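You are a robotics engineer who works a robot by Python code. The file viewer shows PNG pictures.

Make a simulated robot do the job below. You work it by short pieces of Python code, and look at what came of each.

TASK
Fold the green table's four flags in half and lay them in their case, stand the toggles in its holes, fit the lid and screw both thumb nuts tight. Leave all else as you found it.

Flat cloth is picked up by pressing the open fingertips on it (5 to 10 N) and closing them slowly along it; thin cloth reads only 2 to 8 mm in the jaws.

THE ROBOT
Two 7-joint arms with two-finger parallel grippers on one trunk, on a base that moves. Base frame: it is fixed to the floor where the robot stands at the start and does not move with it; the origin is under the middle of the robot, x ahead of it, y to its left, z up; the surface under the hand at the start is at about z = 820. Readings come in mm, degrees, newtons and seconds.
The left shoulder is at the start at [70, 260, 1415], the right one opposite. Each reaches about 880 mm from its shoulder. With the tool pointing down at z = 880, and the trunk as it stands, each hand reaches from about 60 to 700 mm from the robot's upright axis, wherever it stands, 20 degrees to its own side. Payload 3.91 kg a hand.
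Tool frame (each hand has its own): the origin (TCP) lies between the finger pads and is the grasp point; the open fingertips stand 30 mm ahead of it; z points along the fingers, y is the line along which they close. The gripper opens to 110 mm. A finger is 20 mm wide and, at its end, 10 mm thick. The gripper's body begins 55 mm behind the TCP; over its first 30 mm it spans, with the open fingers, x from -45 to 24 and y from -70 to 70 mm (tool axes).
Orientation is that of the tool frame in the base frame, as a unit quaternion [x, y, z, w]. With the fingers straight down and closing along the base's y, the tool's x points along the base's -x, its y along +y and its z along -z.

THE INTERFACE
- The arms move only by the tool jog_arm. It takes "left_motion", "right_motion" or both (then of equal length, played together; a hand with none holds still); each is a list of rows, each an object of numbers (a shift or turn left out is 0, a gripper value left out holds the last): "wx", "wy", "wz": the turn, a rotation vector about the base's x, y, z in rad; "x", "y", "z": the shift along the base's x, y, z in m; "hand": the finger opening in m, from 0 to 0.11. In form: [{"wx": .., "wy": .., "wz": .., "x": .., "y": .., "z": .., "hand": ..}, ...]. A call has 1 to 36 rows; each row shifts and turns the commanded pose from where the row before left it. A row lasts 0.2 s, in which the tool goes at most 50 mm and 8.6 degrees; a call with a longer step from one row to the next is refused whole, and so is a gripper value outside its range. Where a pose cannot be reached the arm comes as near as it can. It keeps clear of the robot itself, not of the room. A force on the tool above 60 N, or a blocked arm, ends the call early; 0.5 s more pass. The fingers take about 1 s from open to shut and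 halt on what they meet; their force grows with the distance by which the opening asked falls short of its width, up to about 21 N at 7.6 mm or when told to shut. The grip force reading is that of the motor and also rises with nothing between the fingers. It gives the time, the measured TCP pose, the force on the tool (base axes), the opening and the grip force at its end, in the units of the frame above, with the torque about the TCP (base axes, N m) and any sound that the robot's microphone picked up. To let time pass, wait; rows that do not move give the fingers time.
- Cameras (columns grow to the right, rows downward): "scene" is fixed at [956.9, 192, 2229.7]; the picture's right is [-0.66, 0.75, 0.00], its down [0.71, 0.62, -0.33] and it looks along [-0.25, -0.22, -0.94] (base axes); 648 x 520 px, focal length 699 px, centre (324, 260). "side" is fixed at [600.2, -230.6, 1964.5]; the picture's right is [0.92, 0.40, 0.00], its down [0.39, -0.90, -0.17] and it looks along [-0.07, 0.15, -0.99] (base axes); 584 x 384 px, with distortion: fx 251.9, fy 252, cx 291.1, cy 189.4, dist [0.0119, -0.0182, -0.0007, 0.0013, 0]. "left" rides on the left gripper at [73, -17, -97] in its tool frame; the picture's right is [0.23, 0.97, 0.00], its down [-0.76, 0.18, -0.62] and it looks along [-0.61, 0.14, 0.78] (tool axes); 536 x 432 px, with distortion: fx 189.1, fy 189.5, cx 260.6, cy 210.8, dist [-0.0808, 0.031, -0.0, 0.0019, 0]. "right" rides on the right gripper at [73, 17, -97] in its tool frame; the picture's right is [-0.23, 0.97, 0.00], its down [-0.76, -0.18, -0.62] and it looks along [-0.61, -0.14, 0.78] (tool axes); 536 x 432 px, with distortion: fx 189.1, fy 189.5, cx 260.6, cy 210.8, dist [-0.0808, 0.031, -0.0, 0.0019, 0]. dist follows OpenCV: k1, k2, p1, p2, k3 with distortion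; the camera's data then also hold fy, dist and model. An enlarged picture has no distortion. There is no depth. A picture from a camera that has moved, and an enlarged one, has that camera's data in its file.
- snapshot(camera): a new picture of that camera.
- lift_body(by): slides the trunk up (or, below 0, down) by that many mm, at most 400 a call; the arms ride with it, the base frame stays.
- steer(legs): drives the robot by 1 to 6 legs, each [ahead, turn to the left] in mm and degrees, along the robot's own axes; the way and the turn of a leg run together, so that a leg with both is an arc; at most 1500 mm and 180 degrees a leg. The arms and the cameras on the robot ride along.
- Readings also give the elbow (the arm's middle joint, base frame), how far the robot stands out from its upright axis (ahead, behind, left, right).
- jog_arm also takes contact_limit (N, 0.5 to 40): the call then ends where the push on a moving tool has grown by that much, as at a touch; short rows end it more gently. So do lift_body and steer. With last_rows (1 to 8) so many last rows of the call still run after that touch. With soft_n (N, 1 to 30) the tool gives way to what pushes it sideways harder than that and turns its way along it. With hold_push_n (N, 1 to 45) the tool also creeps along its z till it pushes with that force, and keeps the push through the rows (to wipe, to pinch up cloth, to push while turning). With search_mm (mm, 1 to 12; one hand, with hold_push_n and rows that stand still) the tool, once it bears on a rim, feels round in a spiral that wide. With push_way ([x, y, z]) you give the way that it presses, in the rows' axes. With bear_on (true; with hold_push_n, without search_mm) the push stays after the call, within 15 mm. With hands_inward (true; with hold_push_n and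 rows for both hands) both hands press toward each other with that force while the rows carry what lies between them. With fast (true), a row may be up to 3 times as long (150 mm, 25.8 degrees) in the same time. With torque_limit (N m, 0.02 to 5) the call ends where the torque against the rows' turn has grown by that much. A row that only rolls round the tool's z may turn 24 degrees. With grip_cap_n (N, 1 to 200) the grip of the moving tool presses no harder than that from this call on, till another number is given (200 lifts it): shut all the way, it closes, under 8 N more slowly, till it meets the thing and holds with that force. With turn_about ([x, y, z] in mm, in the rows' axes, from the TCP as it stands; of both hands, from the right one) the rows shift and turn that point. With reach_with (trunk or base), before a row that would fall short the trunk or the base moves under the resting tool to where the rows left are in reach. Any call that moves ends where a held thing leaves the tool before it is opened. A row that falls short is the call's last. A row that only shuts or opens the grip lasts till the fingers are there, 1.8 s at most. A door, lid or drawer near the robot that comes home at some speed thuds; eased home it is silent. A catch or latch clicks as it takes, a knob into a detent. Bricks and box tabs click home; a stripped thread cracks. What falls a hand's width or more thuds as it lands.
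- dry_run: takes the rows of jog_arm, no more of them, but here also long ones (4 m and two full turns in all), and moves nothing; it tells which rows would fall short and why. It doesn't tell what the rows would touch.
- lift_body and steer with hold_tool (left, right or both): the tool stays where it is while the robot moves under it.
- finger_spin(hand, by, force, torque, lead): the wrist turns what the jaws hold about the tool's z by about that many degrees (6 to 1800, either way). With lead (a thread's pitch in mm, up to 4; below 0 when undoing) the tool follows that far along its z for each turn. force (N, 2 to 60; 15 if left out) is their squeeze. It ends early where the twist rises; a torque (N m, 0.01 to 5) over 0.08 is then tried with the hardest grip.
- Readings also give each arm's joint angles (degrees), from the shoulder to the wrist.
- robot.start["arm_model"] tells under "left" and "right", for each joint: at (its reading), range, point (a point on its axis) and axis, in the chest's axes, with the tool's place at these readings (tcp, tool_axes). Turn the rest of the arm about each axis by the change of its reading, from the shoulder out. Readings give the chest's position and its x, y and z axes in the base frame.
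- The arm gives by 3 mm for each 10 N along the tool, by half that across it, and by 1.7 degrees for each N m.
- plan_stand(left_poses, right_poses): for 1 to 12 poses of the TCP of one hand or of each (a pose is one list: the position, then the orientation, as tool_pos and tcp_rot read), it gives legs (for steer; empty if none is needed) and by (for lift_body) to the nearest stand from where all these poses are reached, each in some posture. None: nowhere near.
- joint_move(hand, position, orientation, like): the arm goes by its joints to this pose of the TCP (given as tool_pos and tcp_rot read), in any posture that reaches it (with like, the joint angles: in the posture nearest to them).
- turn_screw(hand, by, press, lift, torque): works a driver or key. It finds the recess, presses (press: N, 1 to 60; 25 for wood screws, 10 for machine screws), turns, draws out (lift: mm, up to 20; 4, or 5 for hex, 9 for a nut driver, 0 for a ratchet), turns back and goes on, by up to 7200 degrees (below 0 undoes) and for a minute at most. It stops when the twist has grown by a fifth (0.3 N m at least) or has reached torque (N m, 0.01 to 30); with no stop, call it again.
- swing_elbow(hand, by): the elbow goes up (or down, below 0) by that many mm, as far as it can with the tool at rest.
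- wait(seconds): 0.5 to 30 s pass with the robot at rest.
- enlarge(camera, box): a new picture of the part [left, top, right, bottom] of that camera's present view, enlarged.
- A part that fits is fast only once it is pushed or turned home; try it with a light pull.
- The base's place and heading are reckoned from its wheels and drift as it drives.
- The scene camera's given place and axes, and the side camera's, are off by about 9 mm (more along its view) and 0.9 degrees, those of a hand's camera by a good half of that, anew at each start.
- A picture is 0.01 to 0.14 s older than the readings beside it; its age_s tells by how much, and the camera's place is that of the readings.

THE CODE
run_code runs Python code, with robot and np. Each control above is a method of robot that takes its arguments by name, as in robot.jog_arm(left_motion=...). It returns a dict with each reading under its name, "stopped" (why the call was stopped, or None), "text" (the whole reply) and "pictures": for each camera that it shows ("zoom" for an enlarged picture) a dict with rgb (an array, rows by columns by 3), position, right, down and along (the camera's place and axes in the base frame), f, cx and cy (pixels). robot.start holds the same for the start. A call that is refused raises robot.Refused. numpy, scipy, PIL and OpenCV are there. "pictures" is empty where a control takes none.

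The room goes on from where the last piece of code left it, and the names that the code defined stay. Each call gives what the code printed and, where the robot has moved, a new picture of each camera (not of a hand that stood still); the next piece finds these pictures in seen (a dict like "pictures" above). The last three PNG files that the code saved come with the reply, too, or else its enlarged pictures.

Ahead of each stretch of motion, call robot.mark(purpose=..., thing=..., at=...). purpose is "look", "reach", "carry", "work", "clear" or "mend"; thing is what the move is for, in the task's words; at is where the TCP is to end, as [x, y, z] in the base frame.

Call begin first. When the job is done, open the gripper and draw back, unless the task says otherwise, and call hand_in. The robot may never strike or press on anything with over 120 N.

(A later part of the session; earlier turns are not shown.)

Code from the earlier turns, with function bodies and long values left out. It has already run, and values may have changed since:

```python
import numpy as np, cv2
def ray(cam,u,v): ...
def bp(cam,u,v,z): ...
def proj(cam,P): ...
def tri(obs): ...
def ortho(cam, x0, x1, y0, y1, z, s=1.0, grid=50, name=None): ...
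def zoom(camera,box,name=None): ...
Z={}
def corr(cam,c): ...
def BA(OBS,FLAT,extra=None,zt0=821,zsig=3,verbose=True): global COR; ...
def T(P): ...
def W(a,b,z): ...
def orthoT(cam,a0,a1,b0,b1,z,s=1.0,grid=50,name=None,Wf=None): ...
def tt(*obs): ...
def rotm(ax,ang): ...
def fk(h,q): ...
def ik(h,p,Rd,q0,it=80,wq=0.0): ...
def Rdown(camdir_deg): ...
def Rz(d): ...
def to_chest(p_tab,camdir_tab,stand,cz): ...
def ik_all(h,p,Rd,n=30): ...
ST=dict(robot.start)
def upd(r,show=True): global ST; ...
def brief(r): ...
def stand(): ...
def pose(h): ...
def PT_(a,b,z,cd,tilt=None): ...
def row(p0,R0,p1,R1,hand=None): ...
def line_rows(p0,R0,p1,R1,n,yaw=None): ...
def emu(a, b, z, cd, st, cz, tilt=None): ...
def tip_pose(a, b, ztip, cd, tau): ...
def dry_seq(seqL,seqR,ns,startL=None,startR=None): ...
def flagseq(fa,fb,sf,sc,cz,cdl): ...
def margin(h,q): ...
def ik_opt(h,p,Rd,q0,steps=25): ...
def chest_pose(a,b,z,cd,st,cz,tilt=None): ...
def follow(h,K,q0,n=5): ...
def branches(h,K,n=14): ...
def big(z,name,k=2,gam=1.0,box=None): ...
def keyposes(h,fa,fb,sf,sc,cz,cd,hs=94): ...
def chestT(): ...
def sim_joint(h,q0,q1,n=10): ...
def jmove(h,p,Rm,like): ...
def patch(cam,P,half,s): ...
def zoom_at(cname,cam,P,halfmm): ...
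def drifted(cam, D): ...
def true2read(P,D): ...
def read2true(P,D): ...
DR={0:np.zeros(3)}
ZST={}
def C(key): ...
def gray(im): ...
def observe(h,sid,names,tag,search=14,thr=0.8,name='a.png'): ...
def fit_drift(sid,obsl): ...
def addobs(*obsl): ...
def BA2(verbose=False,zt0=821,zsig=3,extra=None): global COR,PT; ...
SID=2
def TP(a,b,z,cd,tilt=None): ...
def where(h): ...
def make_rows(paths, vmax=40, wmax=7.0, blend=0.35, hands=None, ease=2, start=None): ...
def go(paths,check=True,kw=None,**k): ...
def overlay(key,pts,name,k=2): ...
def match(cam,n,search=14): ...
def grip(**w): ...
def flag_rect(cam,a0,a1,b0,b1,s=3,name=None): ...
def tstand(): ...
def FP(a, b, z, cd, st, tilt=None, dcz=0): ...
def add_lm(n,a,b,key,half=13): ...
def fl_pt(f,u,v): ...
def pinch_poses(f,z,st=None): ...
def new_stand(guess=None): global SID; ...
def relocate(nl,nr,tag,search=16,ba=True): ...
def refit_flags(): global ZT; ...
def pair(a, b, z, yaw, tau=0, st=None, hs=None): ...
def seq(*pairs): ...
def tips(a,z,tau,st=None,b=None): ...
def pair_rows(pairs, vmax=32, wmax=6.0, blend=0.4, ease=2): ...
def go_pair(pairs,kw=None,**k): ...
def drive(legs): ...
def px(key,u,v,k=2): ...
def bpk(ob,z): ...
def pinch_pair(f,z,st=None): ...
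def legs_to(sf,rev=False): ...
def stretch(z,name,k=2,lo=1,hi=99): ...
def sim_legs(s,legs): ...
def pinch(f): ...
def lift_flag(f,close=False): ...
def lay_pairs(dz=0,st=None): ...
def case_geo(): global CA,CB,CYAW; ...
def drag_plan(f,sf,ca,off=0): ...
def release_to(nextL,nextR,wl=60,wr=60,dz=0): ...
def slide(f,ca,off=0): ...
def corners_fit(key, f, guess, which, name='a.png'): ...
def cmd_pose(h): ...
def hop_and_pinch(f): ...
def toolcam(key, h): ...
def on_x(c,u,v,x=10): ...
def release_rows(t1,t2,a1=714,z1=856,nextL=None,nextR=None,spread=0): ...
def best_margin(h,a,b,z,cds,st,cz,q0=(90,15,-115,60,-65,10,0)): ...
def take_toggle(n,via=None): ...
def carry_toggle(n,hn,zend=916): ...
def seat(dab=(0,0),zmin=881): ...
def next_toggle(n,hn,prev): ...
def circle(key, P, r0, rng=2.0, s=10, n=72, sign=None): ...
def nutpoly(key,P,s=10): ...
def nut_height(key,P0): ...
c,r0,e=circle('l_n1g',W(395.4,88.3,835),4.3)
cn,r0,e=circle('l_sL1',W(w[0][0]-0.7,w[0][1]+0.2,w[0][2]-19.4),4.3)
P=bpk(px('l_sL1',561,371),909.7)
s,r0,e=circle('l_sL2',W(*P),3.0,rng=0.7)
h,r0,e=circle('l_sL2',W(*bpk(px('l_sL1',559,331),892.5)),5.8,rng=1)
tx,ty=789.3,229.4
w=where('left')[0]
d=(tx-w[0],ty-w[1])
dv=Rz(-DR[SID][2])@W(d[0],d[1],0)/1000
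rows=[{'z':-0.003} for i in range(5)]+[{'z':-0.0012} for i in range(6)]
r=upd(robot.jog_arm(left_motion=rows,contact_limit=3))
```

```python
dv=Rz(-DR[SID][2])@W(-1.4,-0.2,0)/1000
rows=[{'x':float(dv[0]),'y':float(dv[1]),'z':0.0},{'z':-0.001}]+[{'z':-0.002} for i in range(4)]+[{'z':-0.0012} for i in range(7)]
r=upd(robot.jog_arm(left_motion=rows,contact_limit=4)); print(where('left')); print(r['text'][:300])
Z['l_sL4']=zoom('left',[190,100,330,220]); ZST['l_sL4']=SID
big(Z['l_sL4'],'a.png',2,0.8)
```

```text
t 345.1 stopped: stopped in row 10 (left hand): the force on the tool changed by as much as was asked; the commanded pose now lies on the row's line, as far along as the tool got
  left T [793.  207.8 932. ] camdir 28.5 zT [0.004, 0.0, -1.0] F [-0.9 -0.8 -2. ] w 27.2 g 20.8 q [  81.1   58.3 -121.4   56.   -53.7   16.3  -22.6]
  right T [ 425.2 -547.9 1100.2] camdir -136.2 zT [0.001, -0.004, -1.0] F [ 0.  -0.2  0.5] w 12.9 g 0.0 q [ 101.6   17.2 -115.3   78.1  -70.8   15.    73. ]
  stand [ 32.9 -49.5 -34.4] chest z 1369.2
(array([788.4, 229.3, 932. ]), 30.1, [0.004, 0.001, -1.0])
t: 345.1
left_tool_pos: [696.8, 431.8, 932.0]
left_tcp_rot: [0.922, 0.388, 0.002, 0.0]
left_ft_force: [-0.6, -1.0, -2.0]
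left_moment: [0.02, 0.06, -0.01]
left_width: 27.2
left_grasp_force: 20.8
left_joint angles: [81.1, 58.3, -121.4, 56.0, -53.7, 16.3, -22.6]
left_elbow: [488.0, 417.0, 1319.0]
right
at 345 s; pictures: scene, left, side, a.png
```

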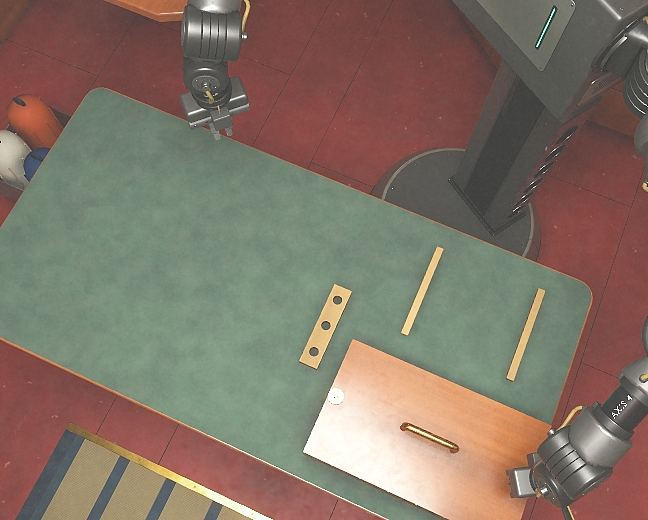

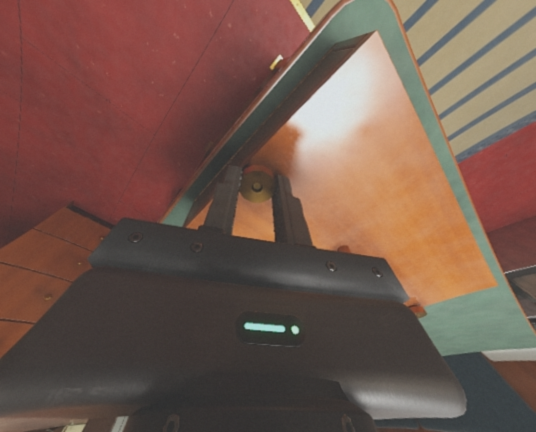

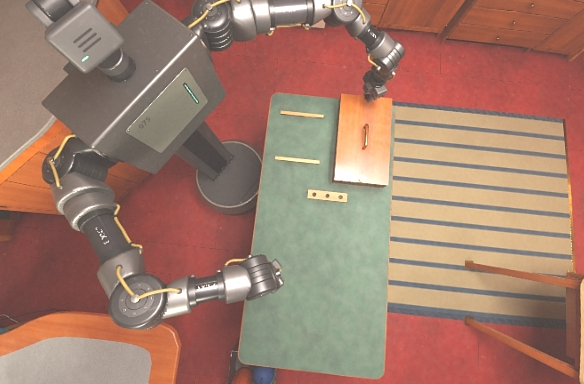

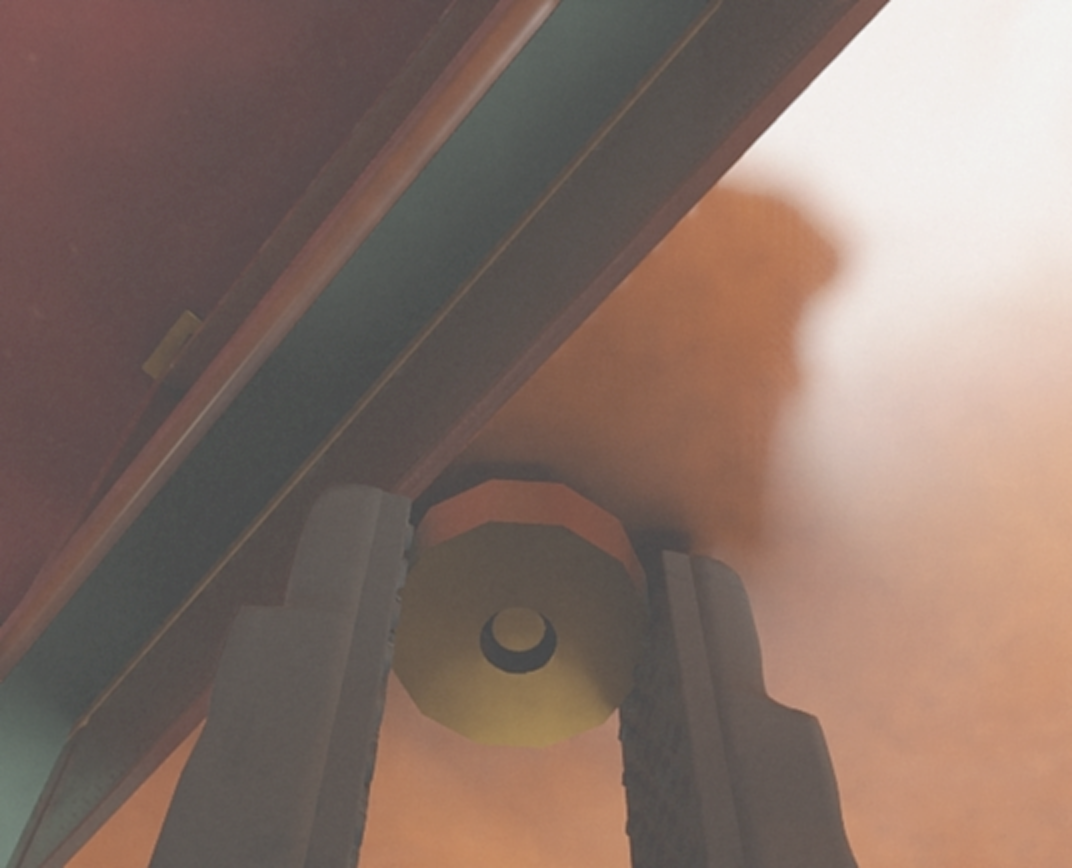

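```python
robot.mark(purpose='work',thing='second thumb nut',at=[float(x) for x in TP(788.4,229.3,928,30)[0]])
r=upd(robot.finger_spin(hand='left',by=1620,force=15,torque=0.5,lead=1.25)); print(where('left')); print(r['text'])
Z['l_sL5']=zoom('left',[190,100,330,220]); ZST['l_sL5']=SID
big(Z['l_sL5'],'a.png',2,0.8)
```

```text
t 399.8 stopped: it turns too hard, or the strokes slip, at about 0.47 N m
  left T [793.1 207.7 928.1] camdir 14.9 zT [-0.01, -0.002, -1.0] F [-0.2 -0.4  0.3] w 42.8 g 0.1 q [ 62.9  57.3 -78.6  43.9 -72.   -1.2 -55.7]
  right T [ 425.1 -548.  1100.2] camdir -136.2 zT [0.001, -0.004, -1.0] F [0.1 0.1 0.5] w 12.9 g 0.1 q [ 101.6   17.2 -115.3   78.1  -70.8   15.    73. ]
  stand [ 32.9 -49.5 -34.4] chest z 1369.2
(array([788.5, 229.2, 928.1]), 16.6, [-0.01, -0.002, -1.0])
t: 399.8
left_tool_pos: [697.0, 431.7, 928.1]
left_tcp_rot: [0.961, 0.276, -0.005, 0.001]
left_ft_force: [-0.1, -0.5, 0.3]
left_mean force: [-0.1, -0.47, 0.72]
left_moment: [0.06, -0.01, -0.01]
left_width: 42.8
left_grasp_force: 0.1
left_joint angles: [62.9, 57.3, -78.6, 43.9, -72.0, -1.2, -55.7]
left_elbow: [478.0, 414.0, 1270.0]
right_tool_pos: [567.4, -398.8, 1100.2]
right_tcp_rot: [-0.507, 0.862, -0.002, 0.0]
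right_ft_force: [0.1, 0.1, 0.5]
right_mean force: [0.07, 0.13, 0.43]
right_moment: [0.0, 0.02, 0.0]
right_width: 12.9
right_grasp_force: 0.1
right_joint angles: [101.6, 17.2, -115.3, 78.1, -70.8, 15.0, 73.0]
right_elbow: [360.0, -500.0, 1431.0]
trunk travel left (down, up): [-879.0, 61.0]
robot x, y, heading: [46.0, -37.6, -17.3]
stands out: [660.0, 280.0, 740.0, 430.0]
chest position: [46.8, -41.0, 1369.2]
chest axes: [[0.9553, -0.2955, -0.0003], [0.2955, 0.9553, -0.0003], [0.0003, 0.0002, 1.0]]
stops so far: 1
fingers rolled: 1132.0
strokes: 10
stopped: it turns too hard, or the strokes slip, at about 0.47 N m
at 400 s; pictures: scene, left, side, a.png
```

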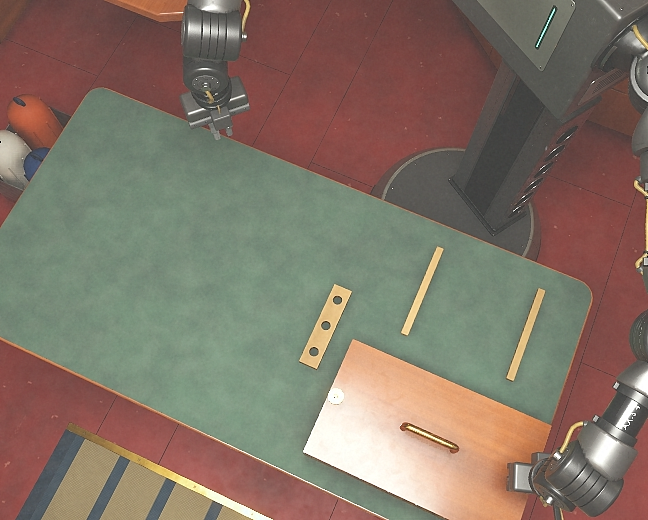

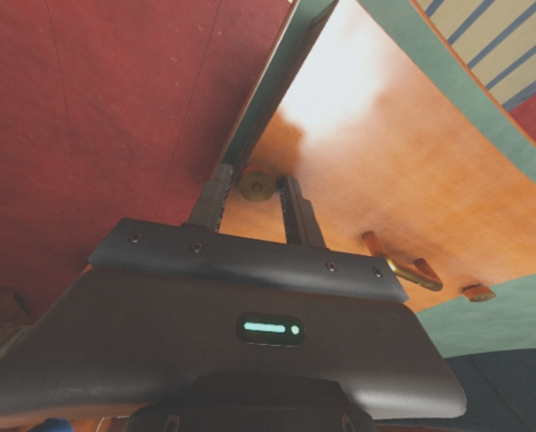

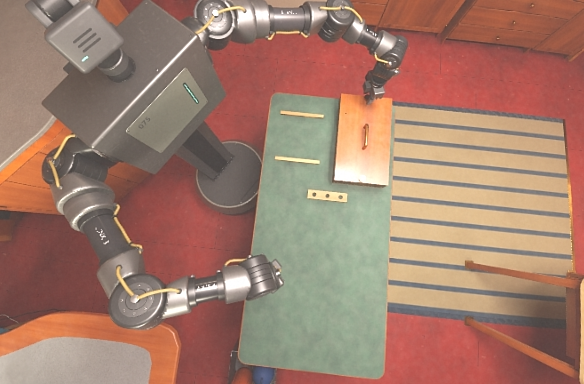

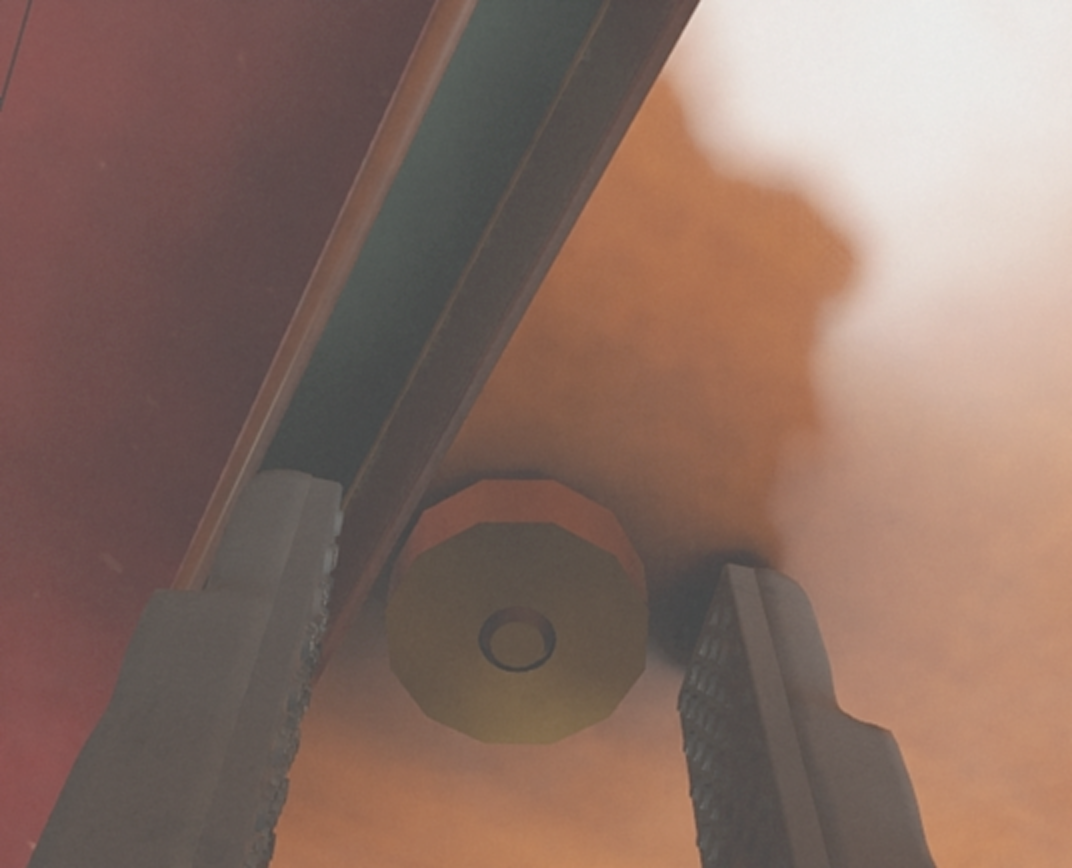

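```python
Z['l_gap3']=zoom('left',[455,275,503,311]); ZST['l_gap3']=SID; big(Z['l_gap3'],'a.png',2,0.6)
print(nut_height('l_sL5',(787.8,229.3,908.8)))
for key,uv in (('l_sL5',(517,644)),): print(bpk(px(key,*uv),909.7))
# rings: collar foot if it were on the lid, for lid heights 892.5 and 894.7
pts=[]
for z,col in ((894.6,(0,255,0)),):
    for a in np.linspace(0,2*np.pi,16,endpoint=False): pts.append((W(785.2+14.75*np.cos(a),-150.6+14.75*np.sin(a),908.8),(255,0,0)))
overlay('l_gap3',pts,'b.png')
Z['l_edge']=zoom('left',[200,0,360,190]); ZST['l_edge']=SID; big(Z['l_edge'],'c.png',2,0.6)
```

```text
[(906.8, array([786.6, 229.1, 906.8]), np.float64(14.851), 0.144), (908.8, array([787.8, 229.7, 908.8]), np.float64(14.622), 0.118), (910.8, array([788.9, 230.3, 910.8]), np.float64(14.388), 0.129)]
[787.7 229.7 909.7]
at 400 s; pictures: a.png, b.png, c.png
```

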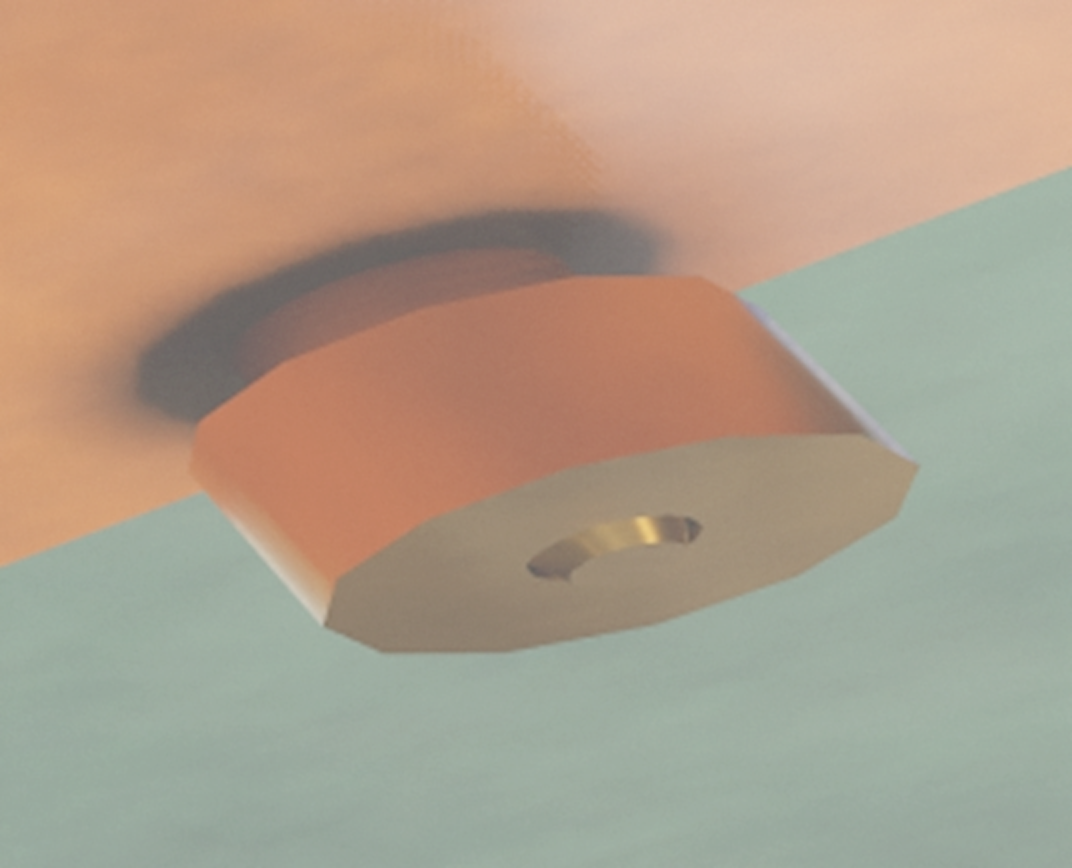

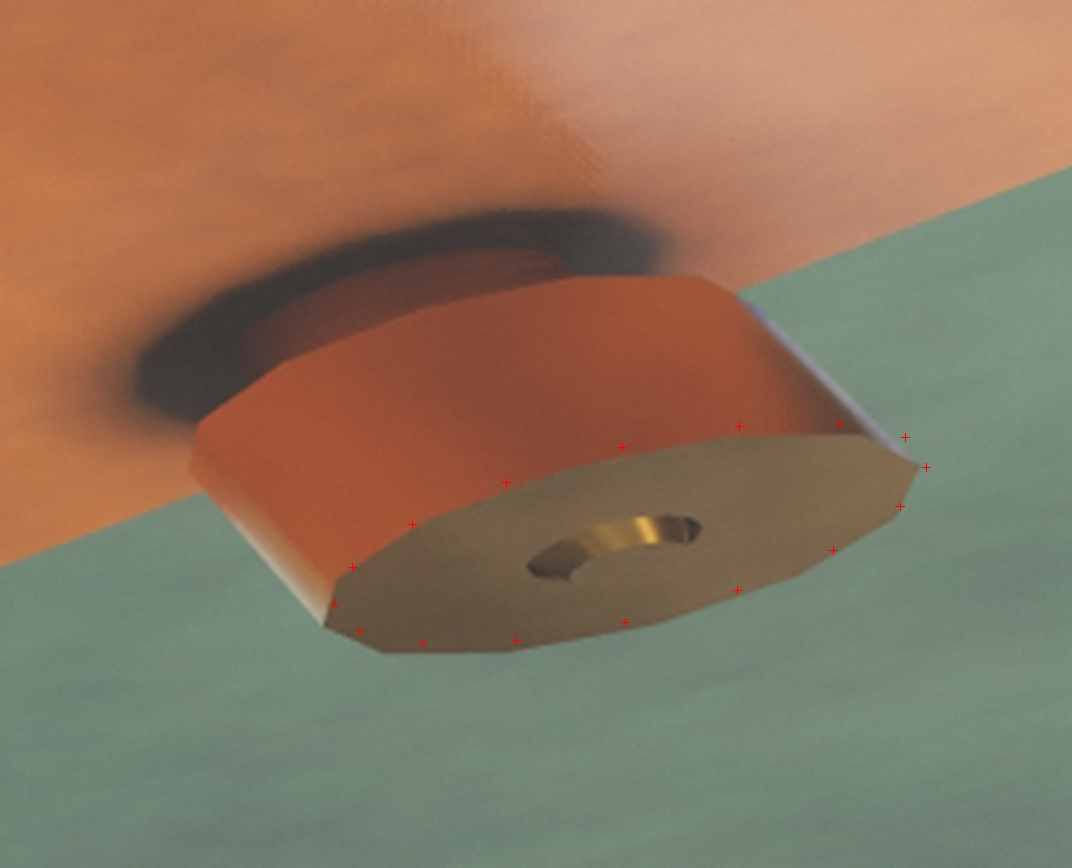

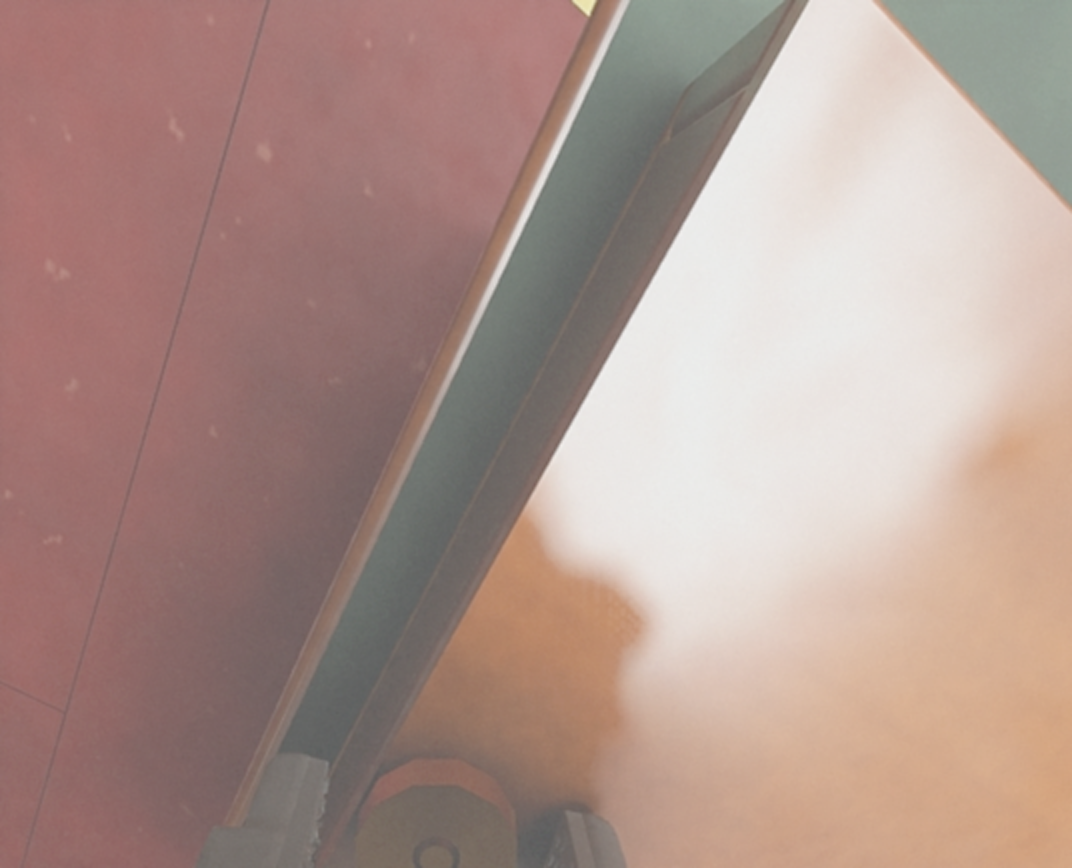

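```python
robot.mark(purpose='clear',thing='case',at=[float(x) for x in TP(590,235,1050,25)[0]])
rows=make_rows({'left':[TP(788.5,229.2,990,17),TP(590,235,1050,25)]},vmax=34,blend=0.4,hands={'left':50})
n=len(rows['left_motion']); rows['right_motion']=[{'hand':0.05}]+[{'x':0.0} for i in range(n-1)]
t=robot.dry_run(**rows)['text']; print(t)
if t.startswith('every row'):
    r=upd(robot.jog_arm(**rows)); print(where('left'))
Z['sc_fin']=zoom('scene',[285,325,565,520]); big(Z['sc_fin'],'a.png',2,1.0)
Z['sd_fin']=zoom('side',[265,85,405,210]); big(Z['sd_fin'],'b.png',2,1.2)
```

```text
every row is in reach
t 402.3 stopped: None
  left T [ 594.6  219.1 1050.5] camdir 23.6 zT [0.002, 0.0, -1.0] F [-0.  -0.7  0. ] w 49.8 g 0.0 q [ 65.8  89.5 -77.6 119.7 -79.8  -6.   -2.5]
  right T [ 425.4 -547.9 1100.1] camdir -136.2 zT [0.001, -0.004, -1.0] F [0.1 0.1 0.6] w 49.8 g 0.0 q [ 101.6   17.1 -115.3   78.   -70.8   15.1   72.9]
  stand [ 32.9 -49.5 -34.4] chest z 1369.2
(array([ 589.8,  235.1, 1050.5]), 25.2, [0.002, 0.0, -1.0])
at 402 s; pictures: scene, right, left, side, a.png, b.png
```

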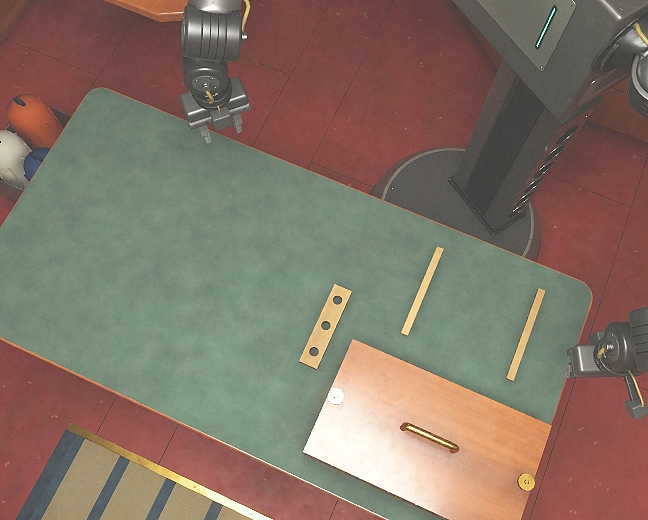

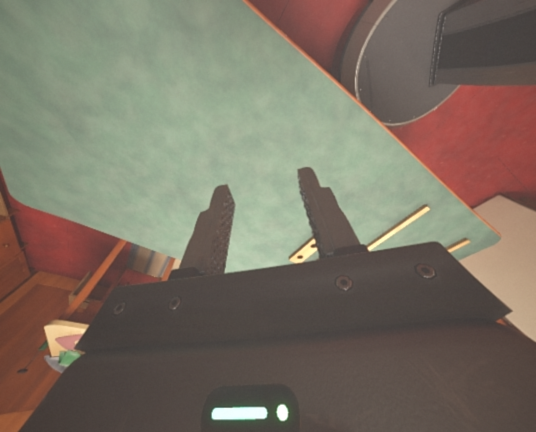

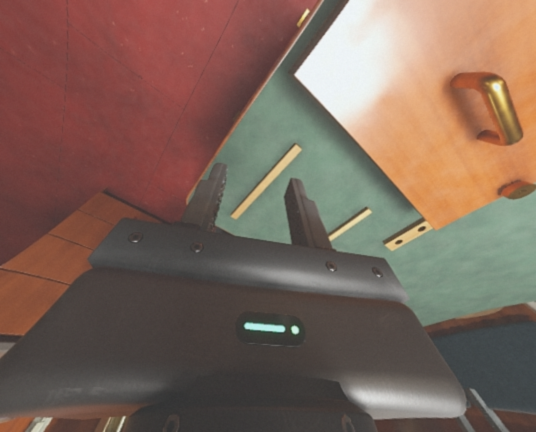

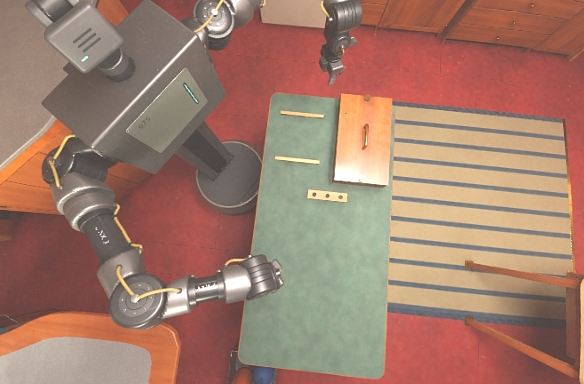

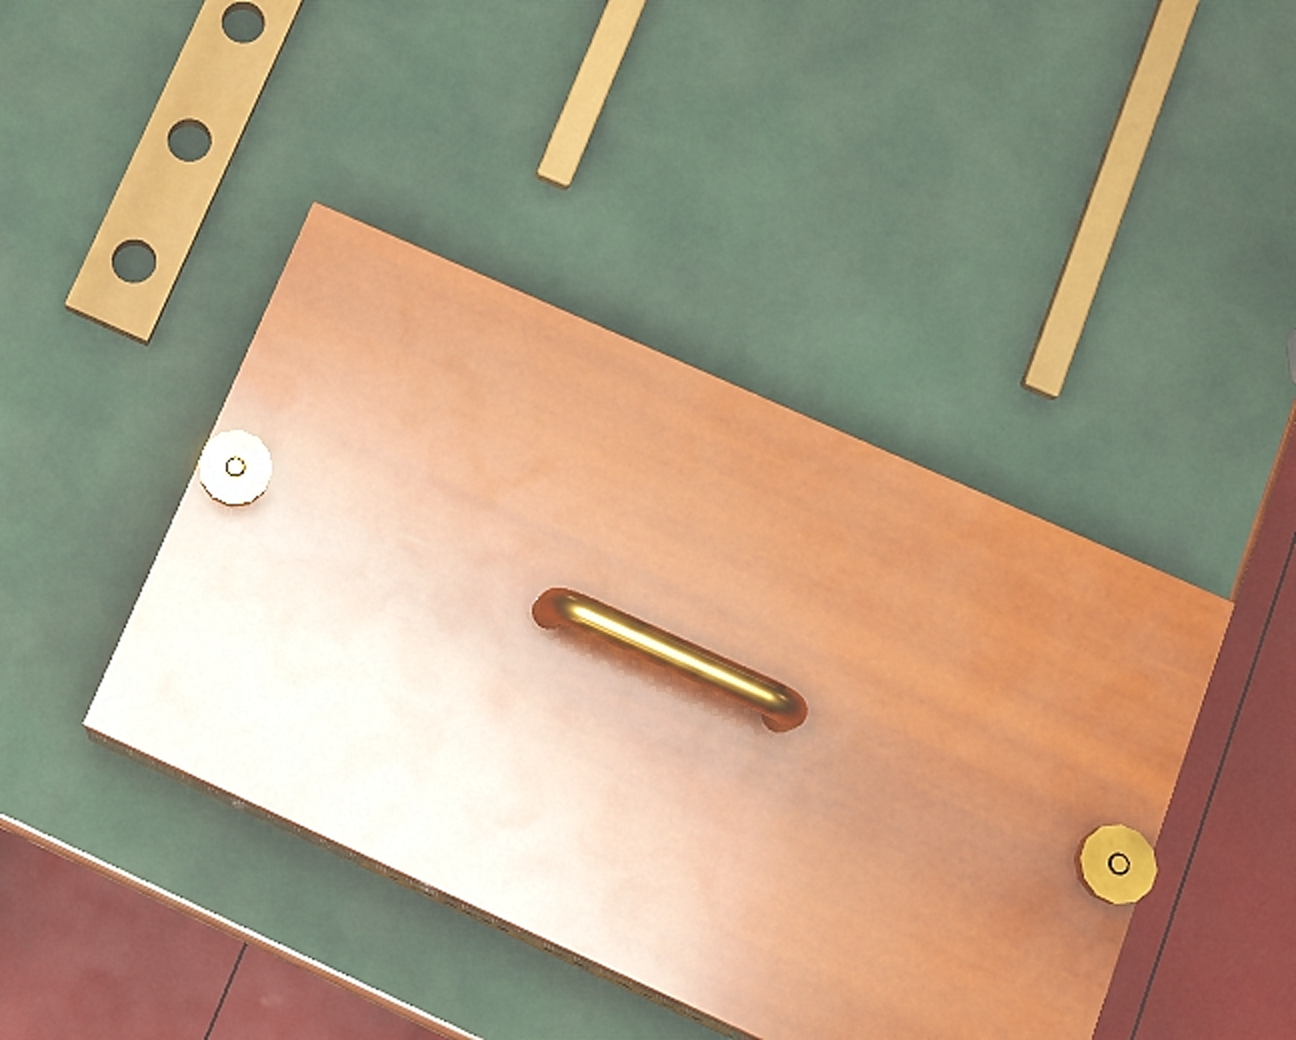

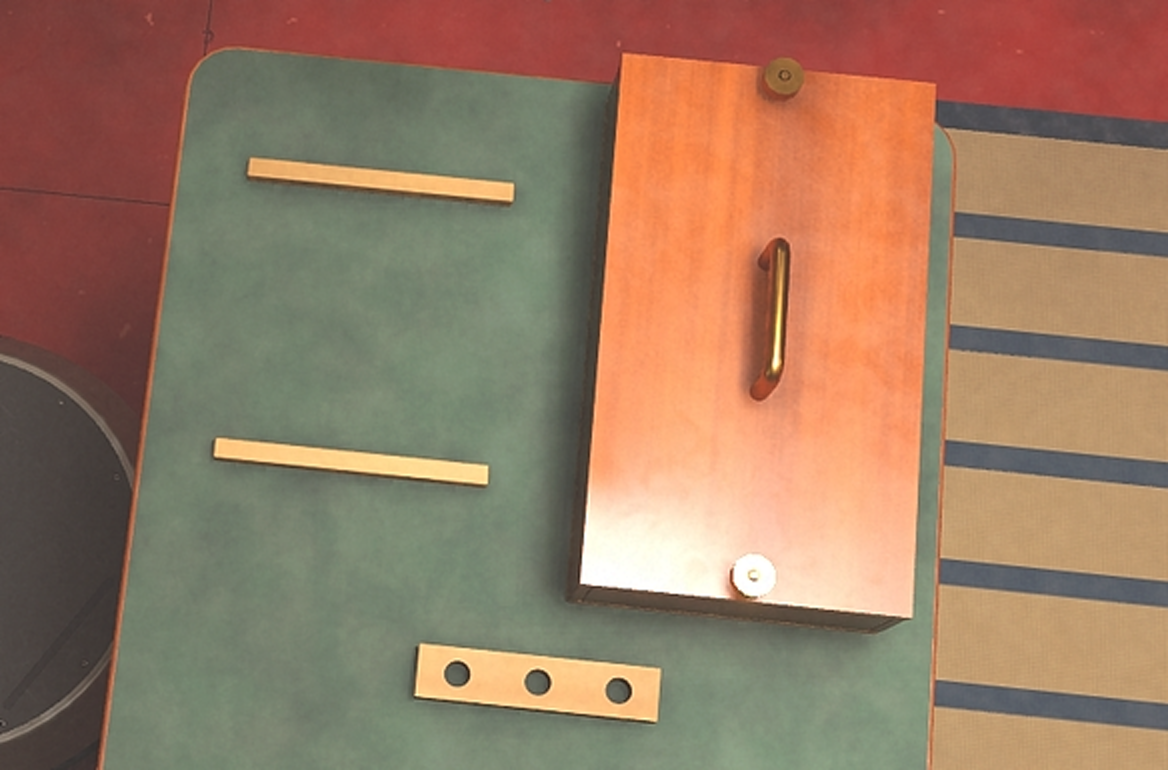

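Request:
hand_in()

```text
Handed in.
```

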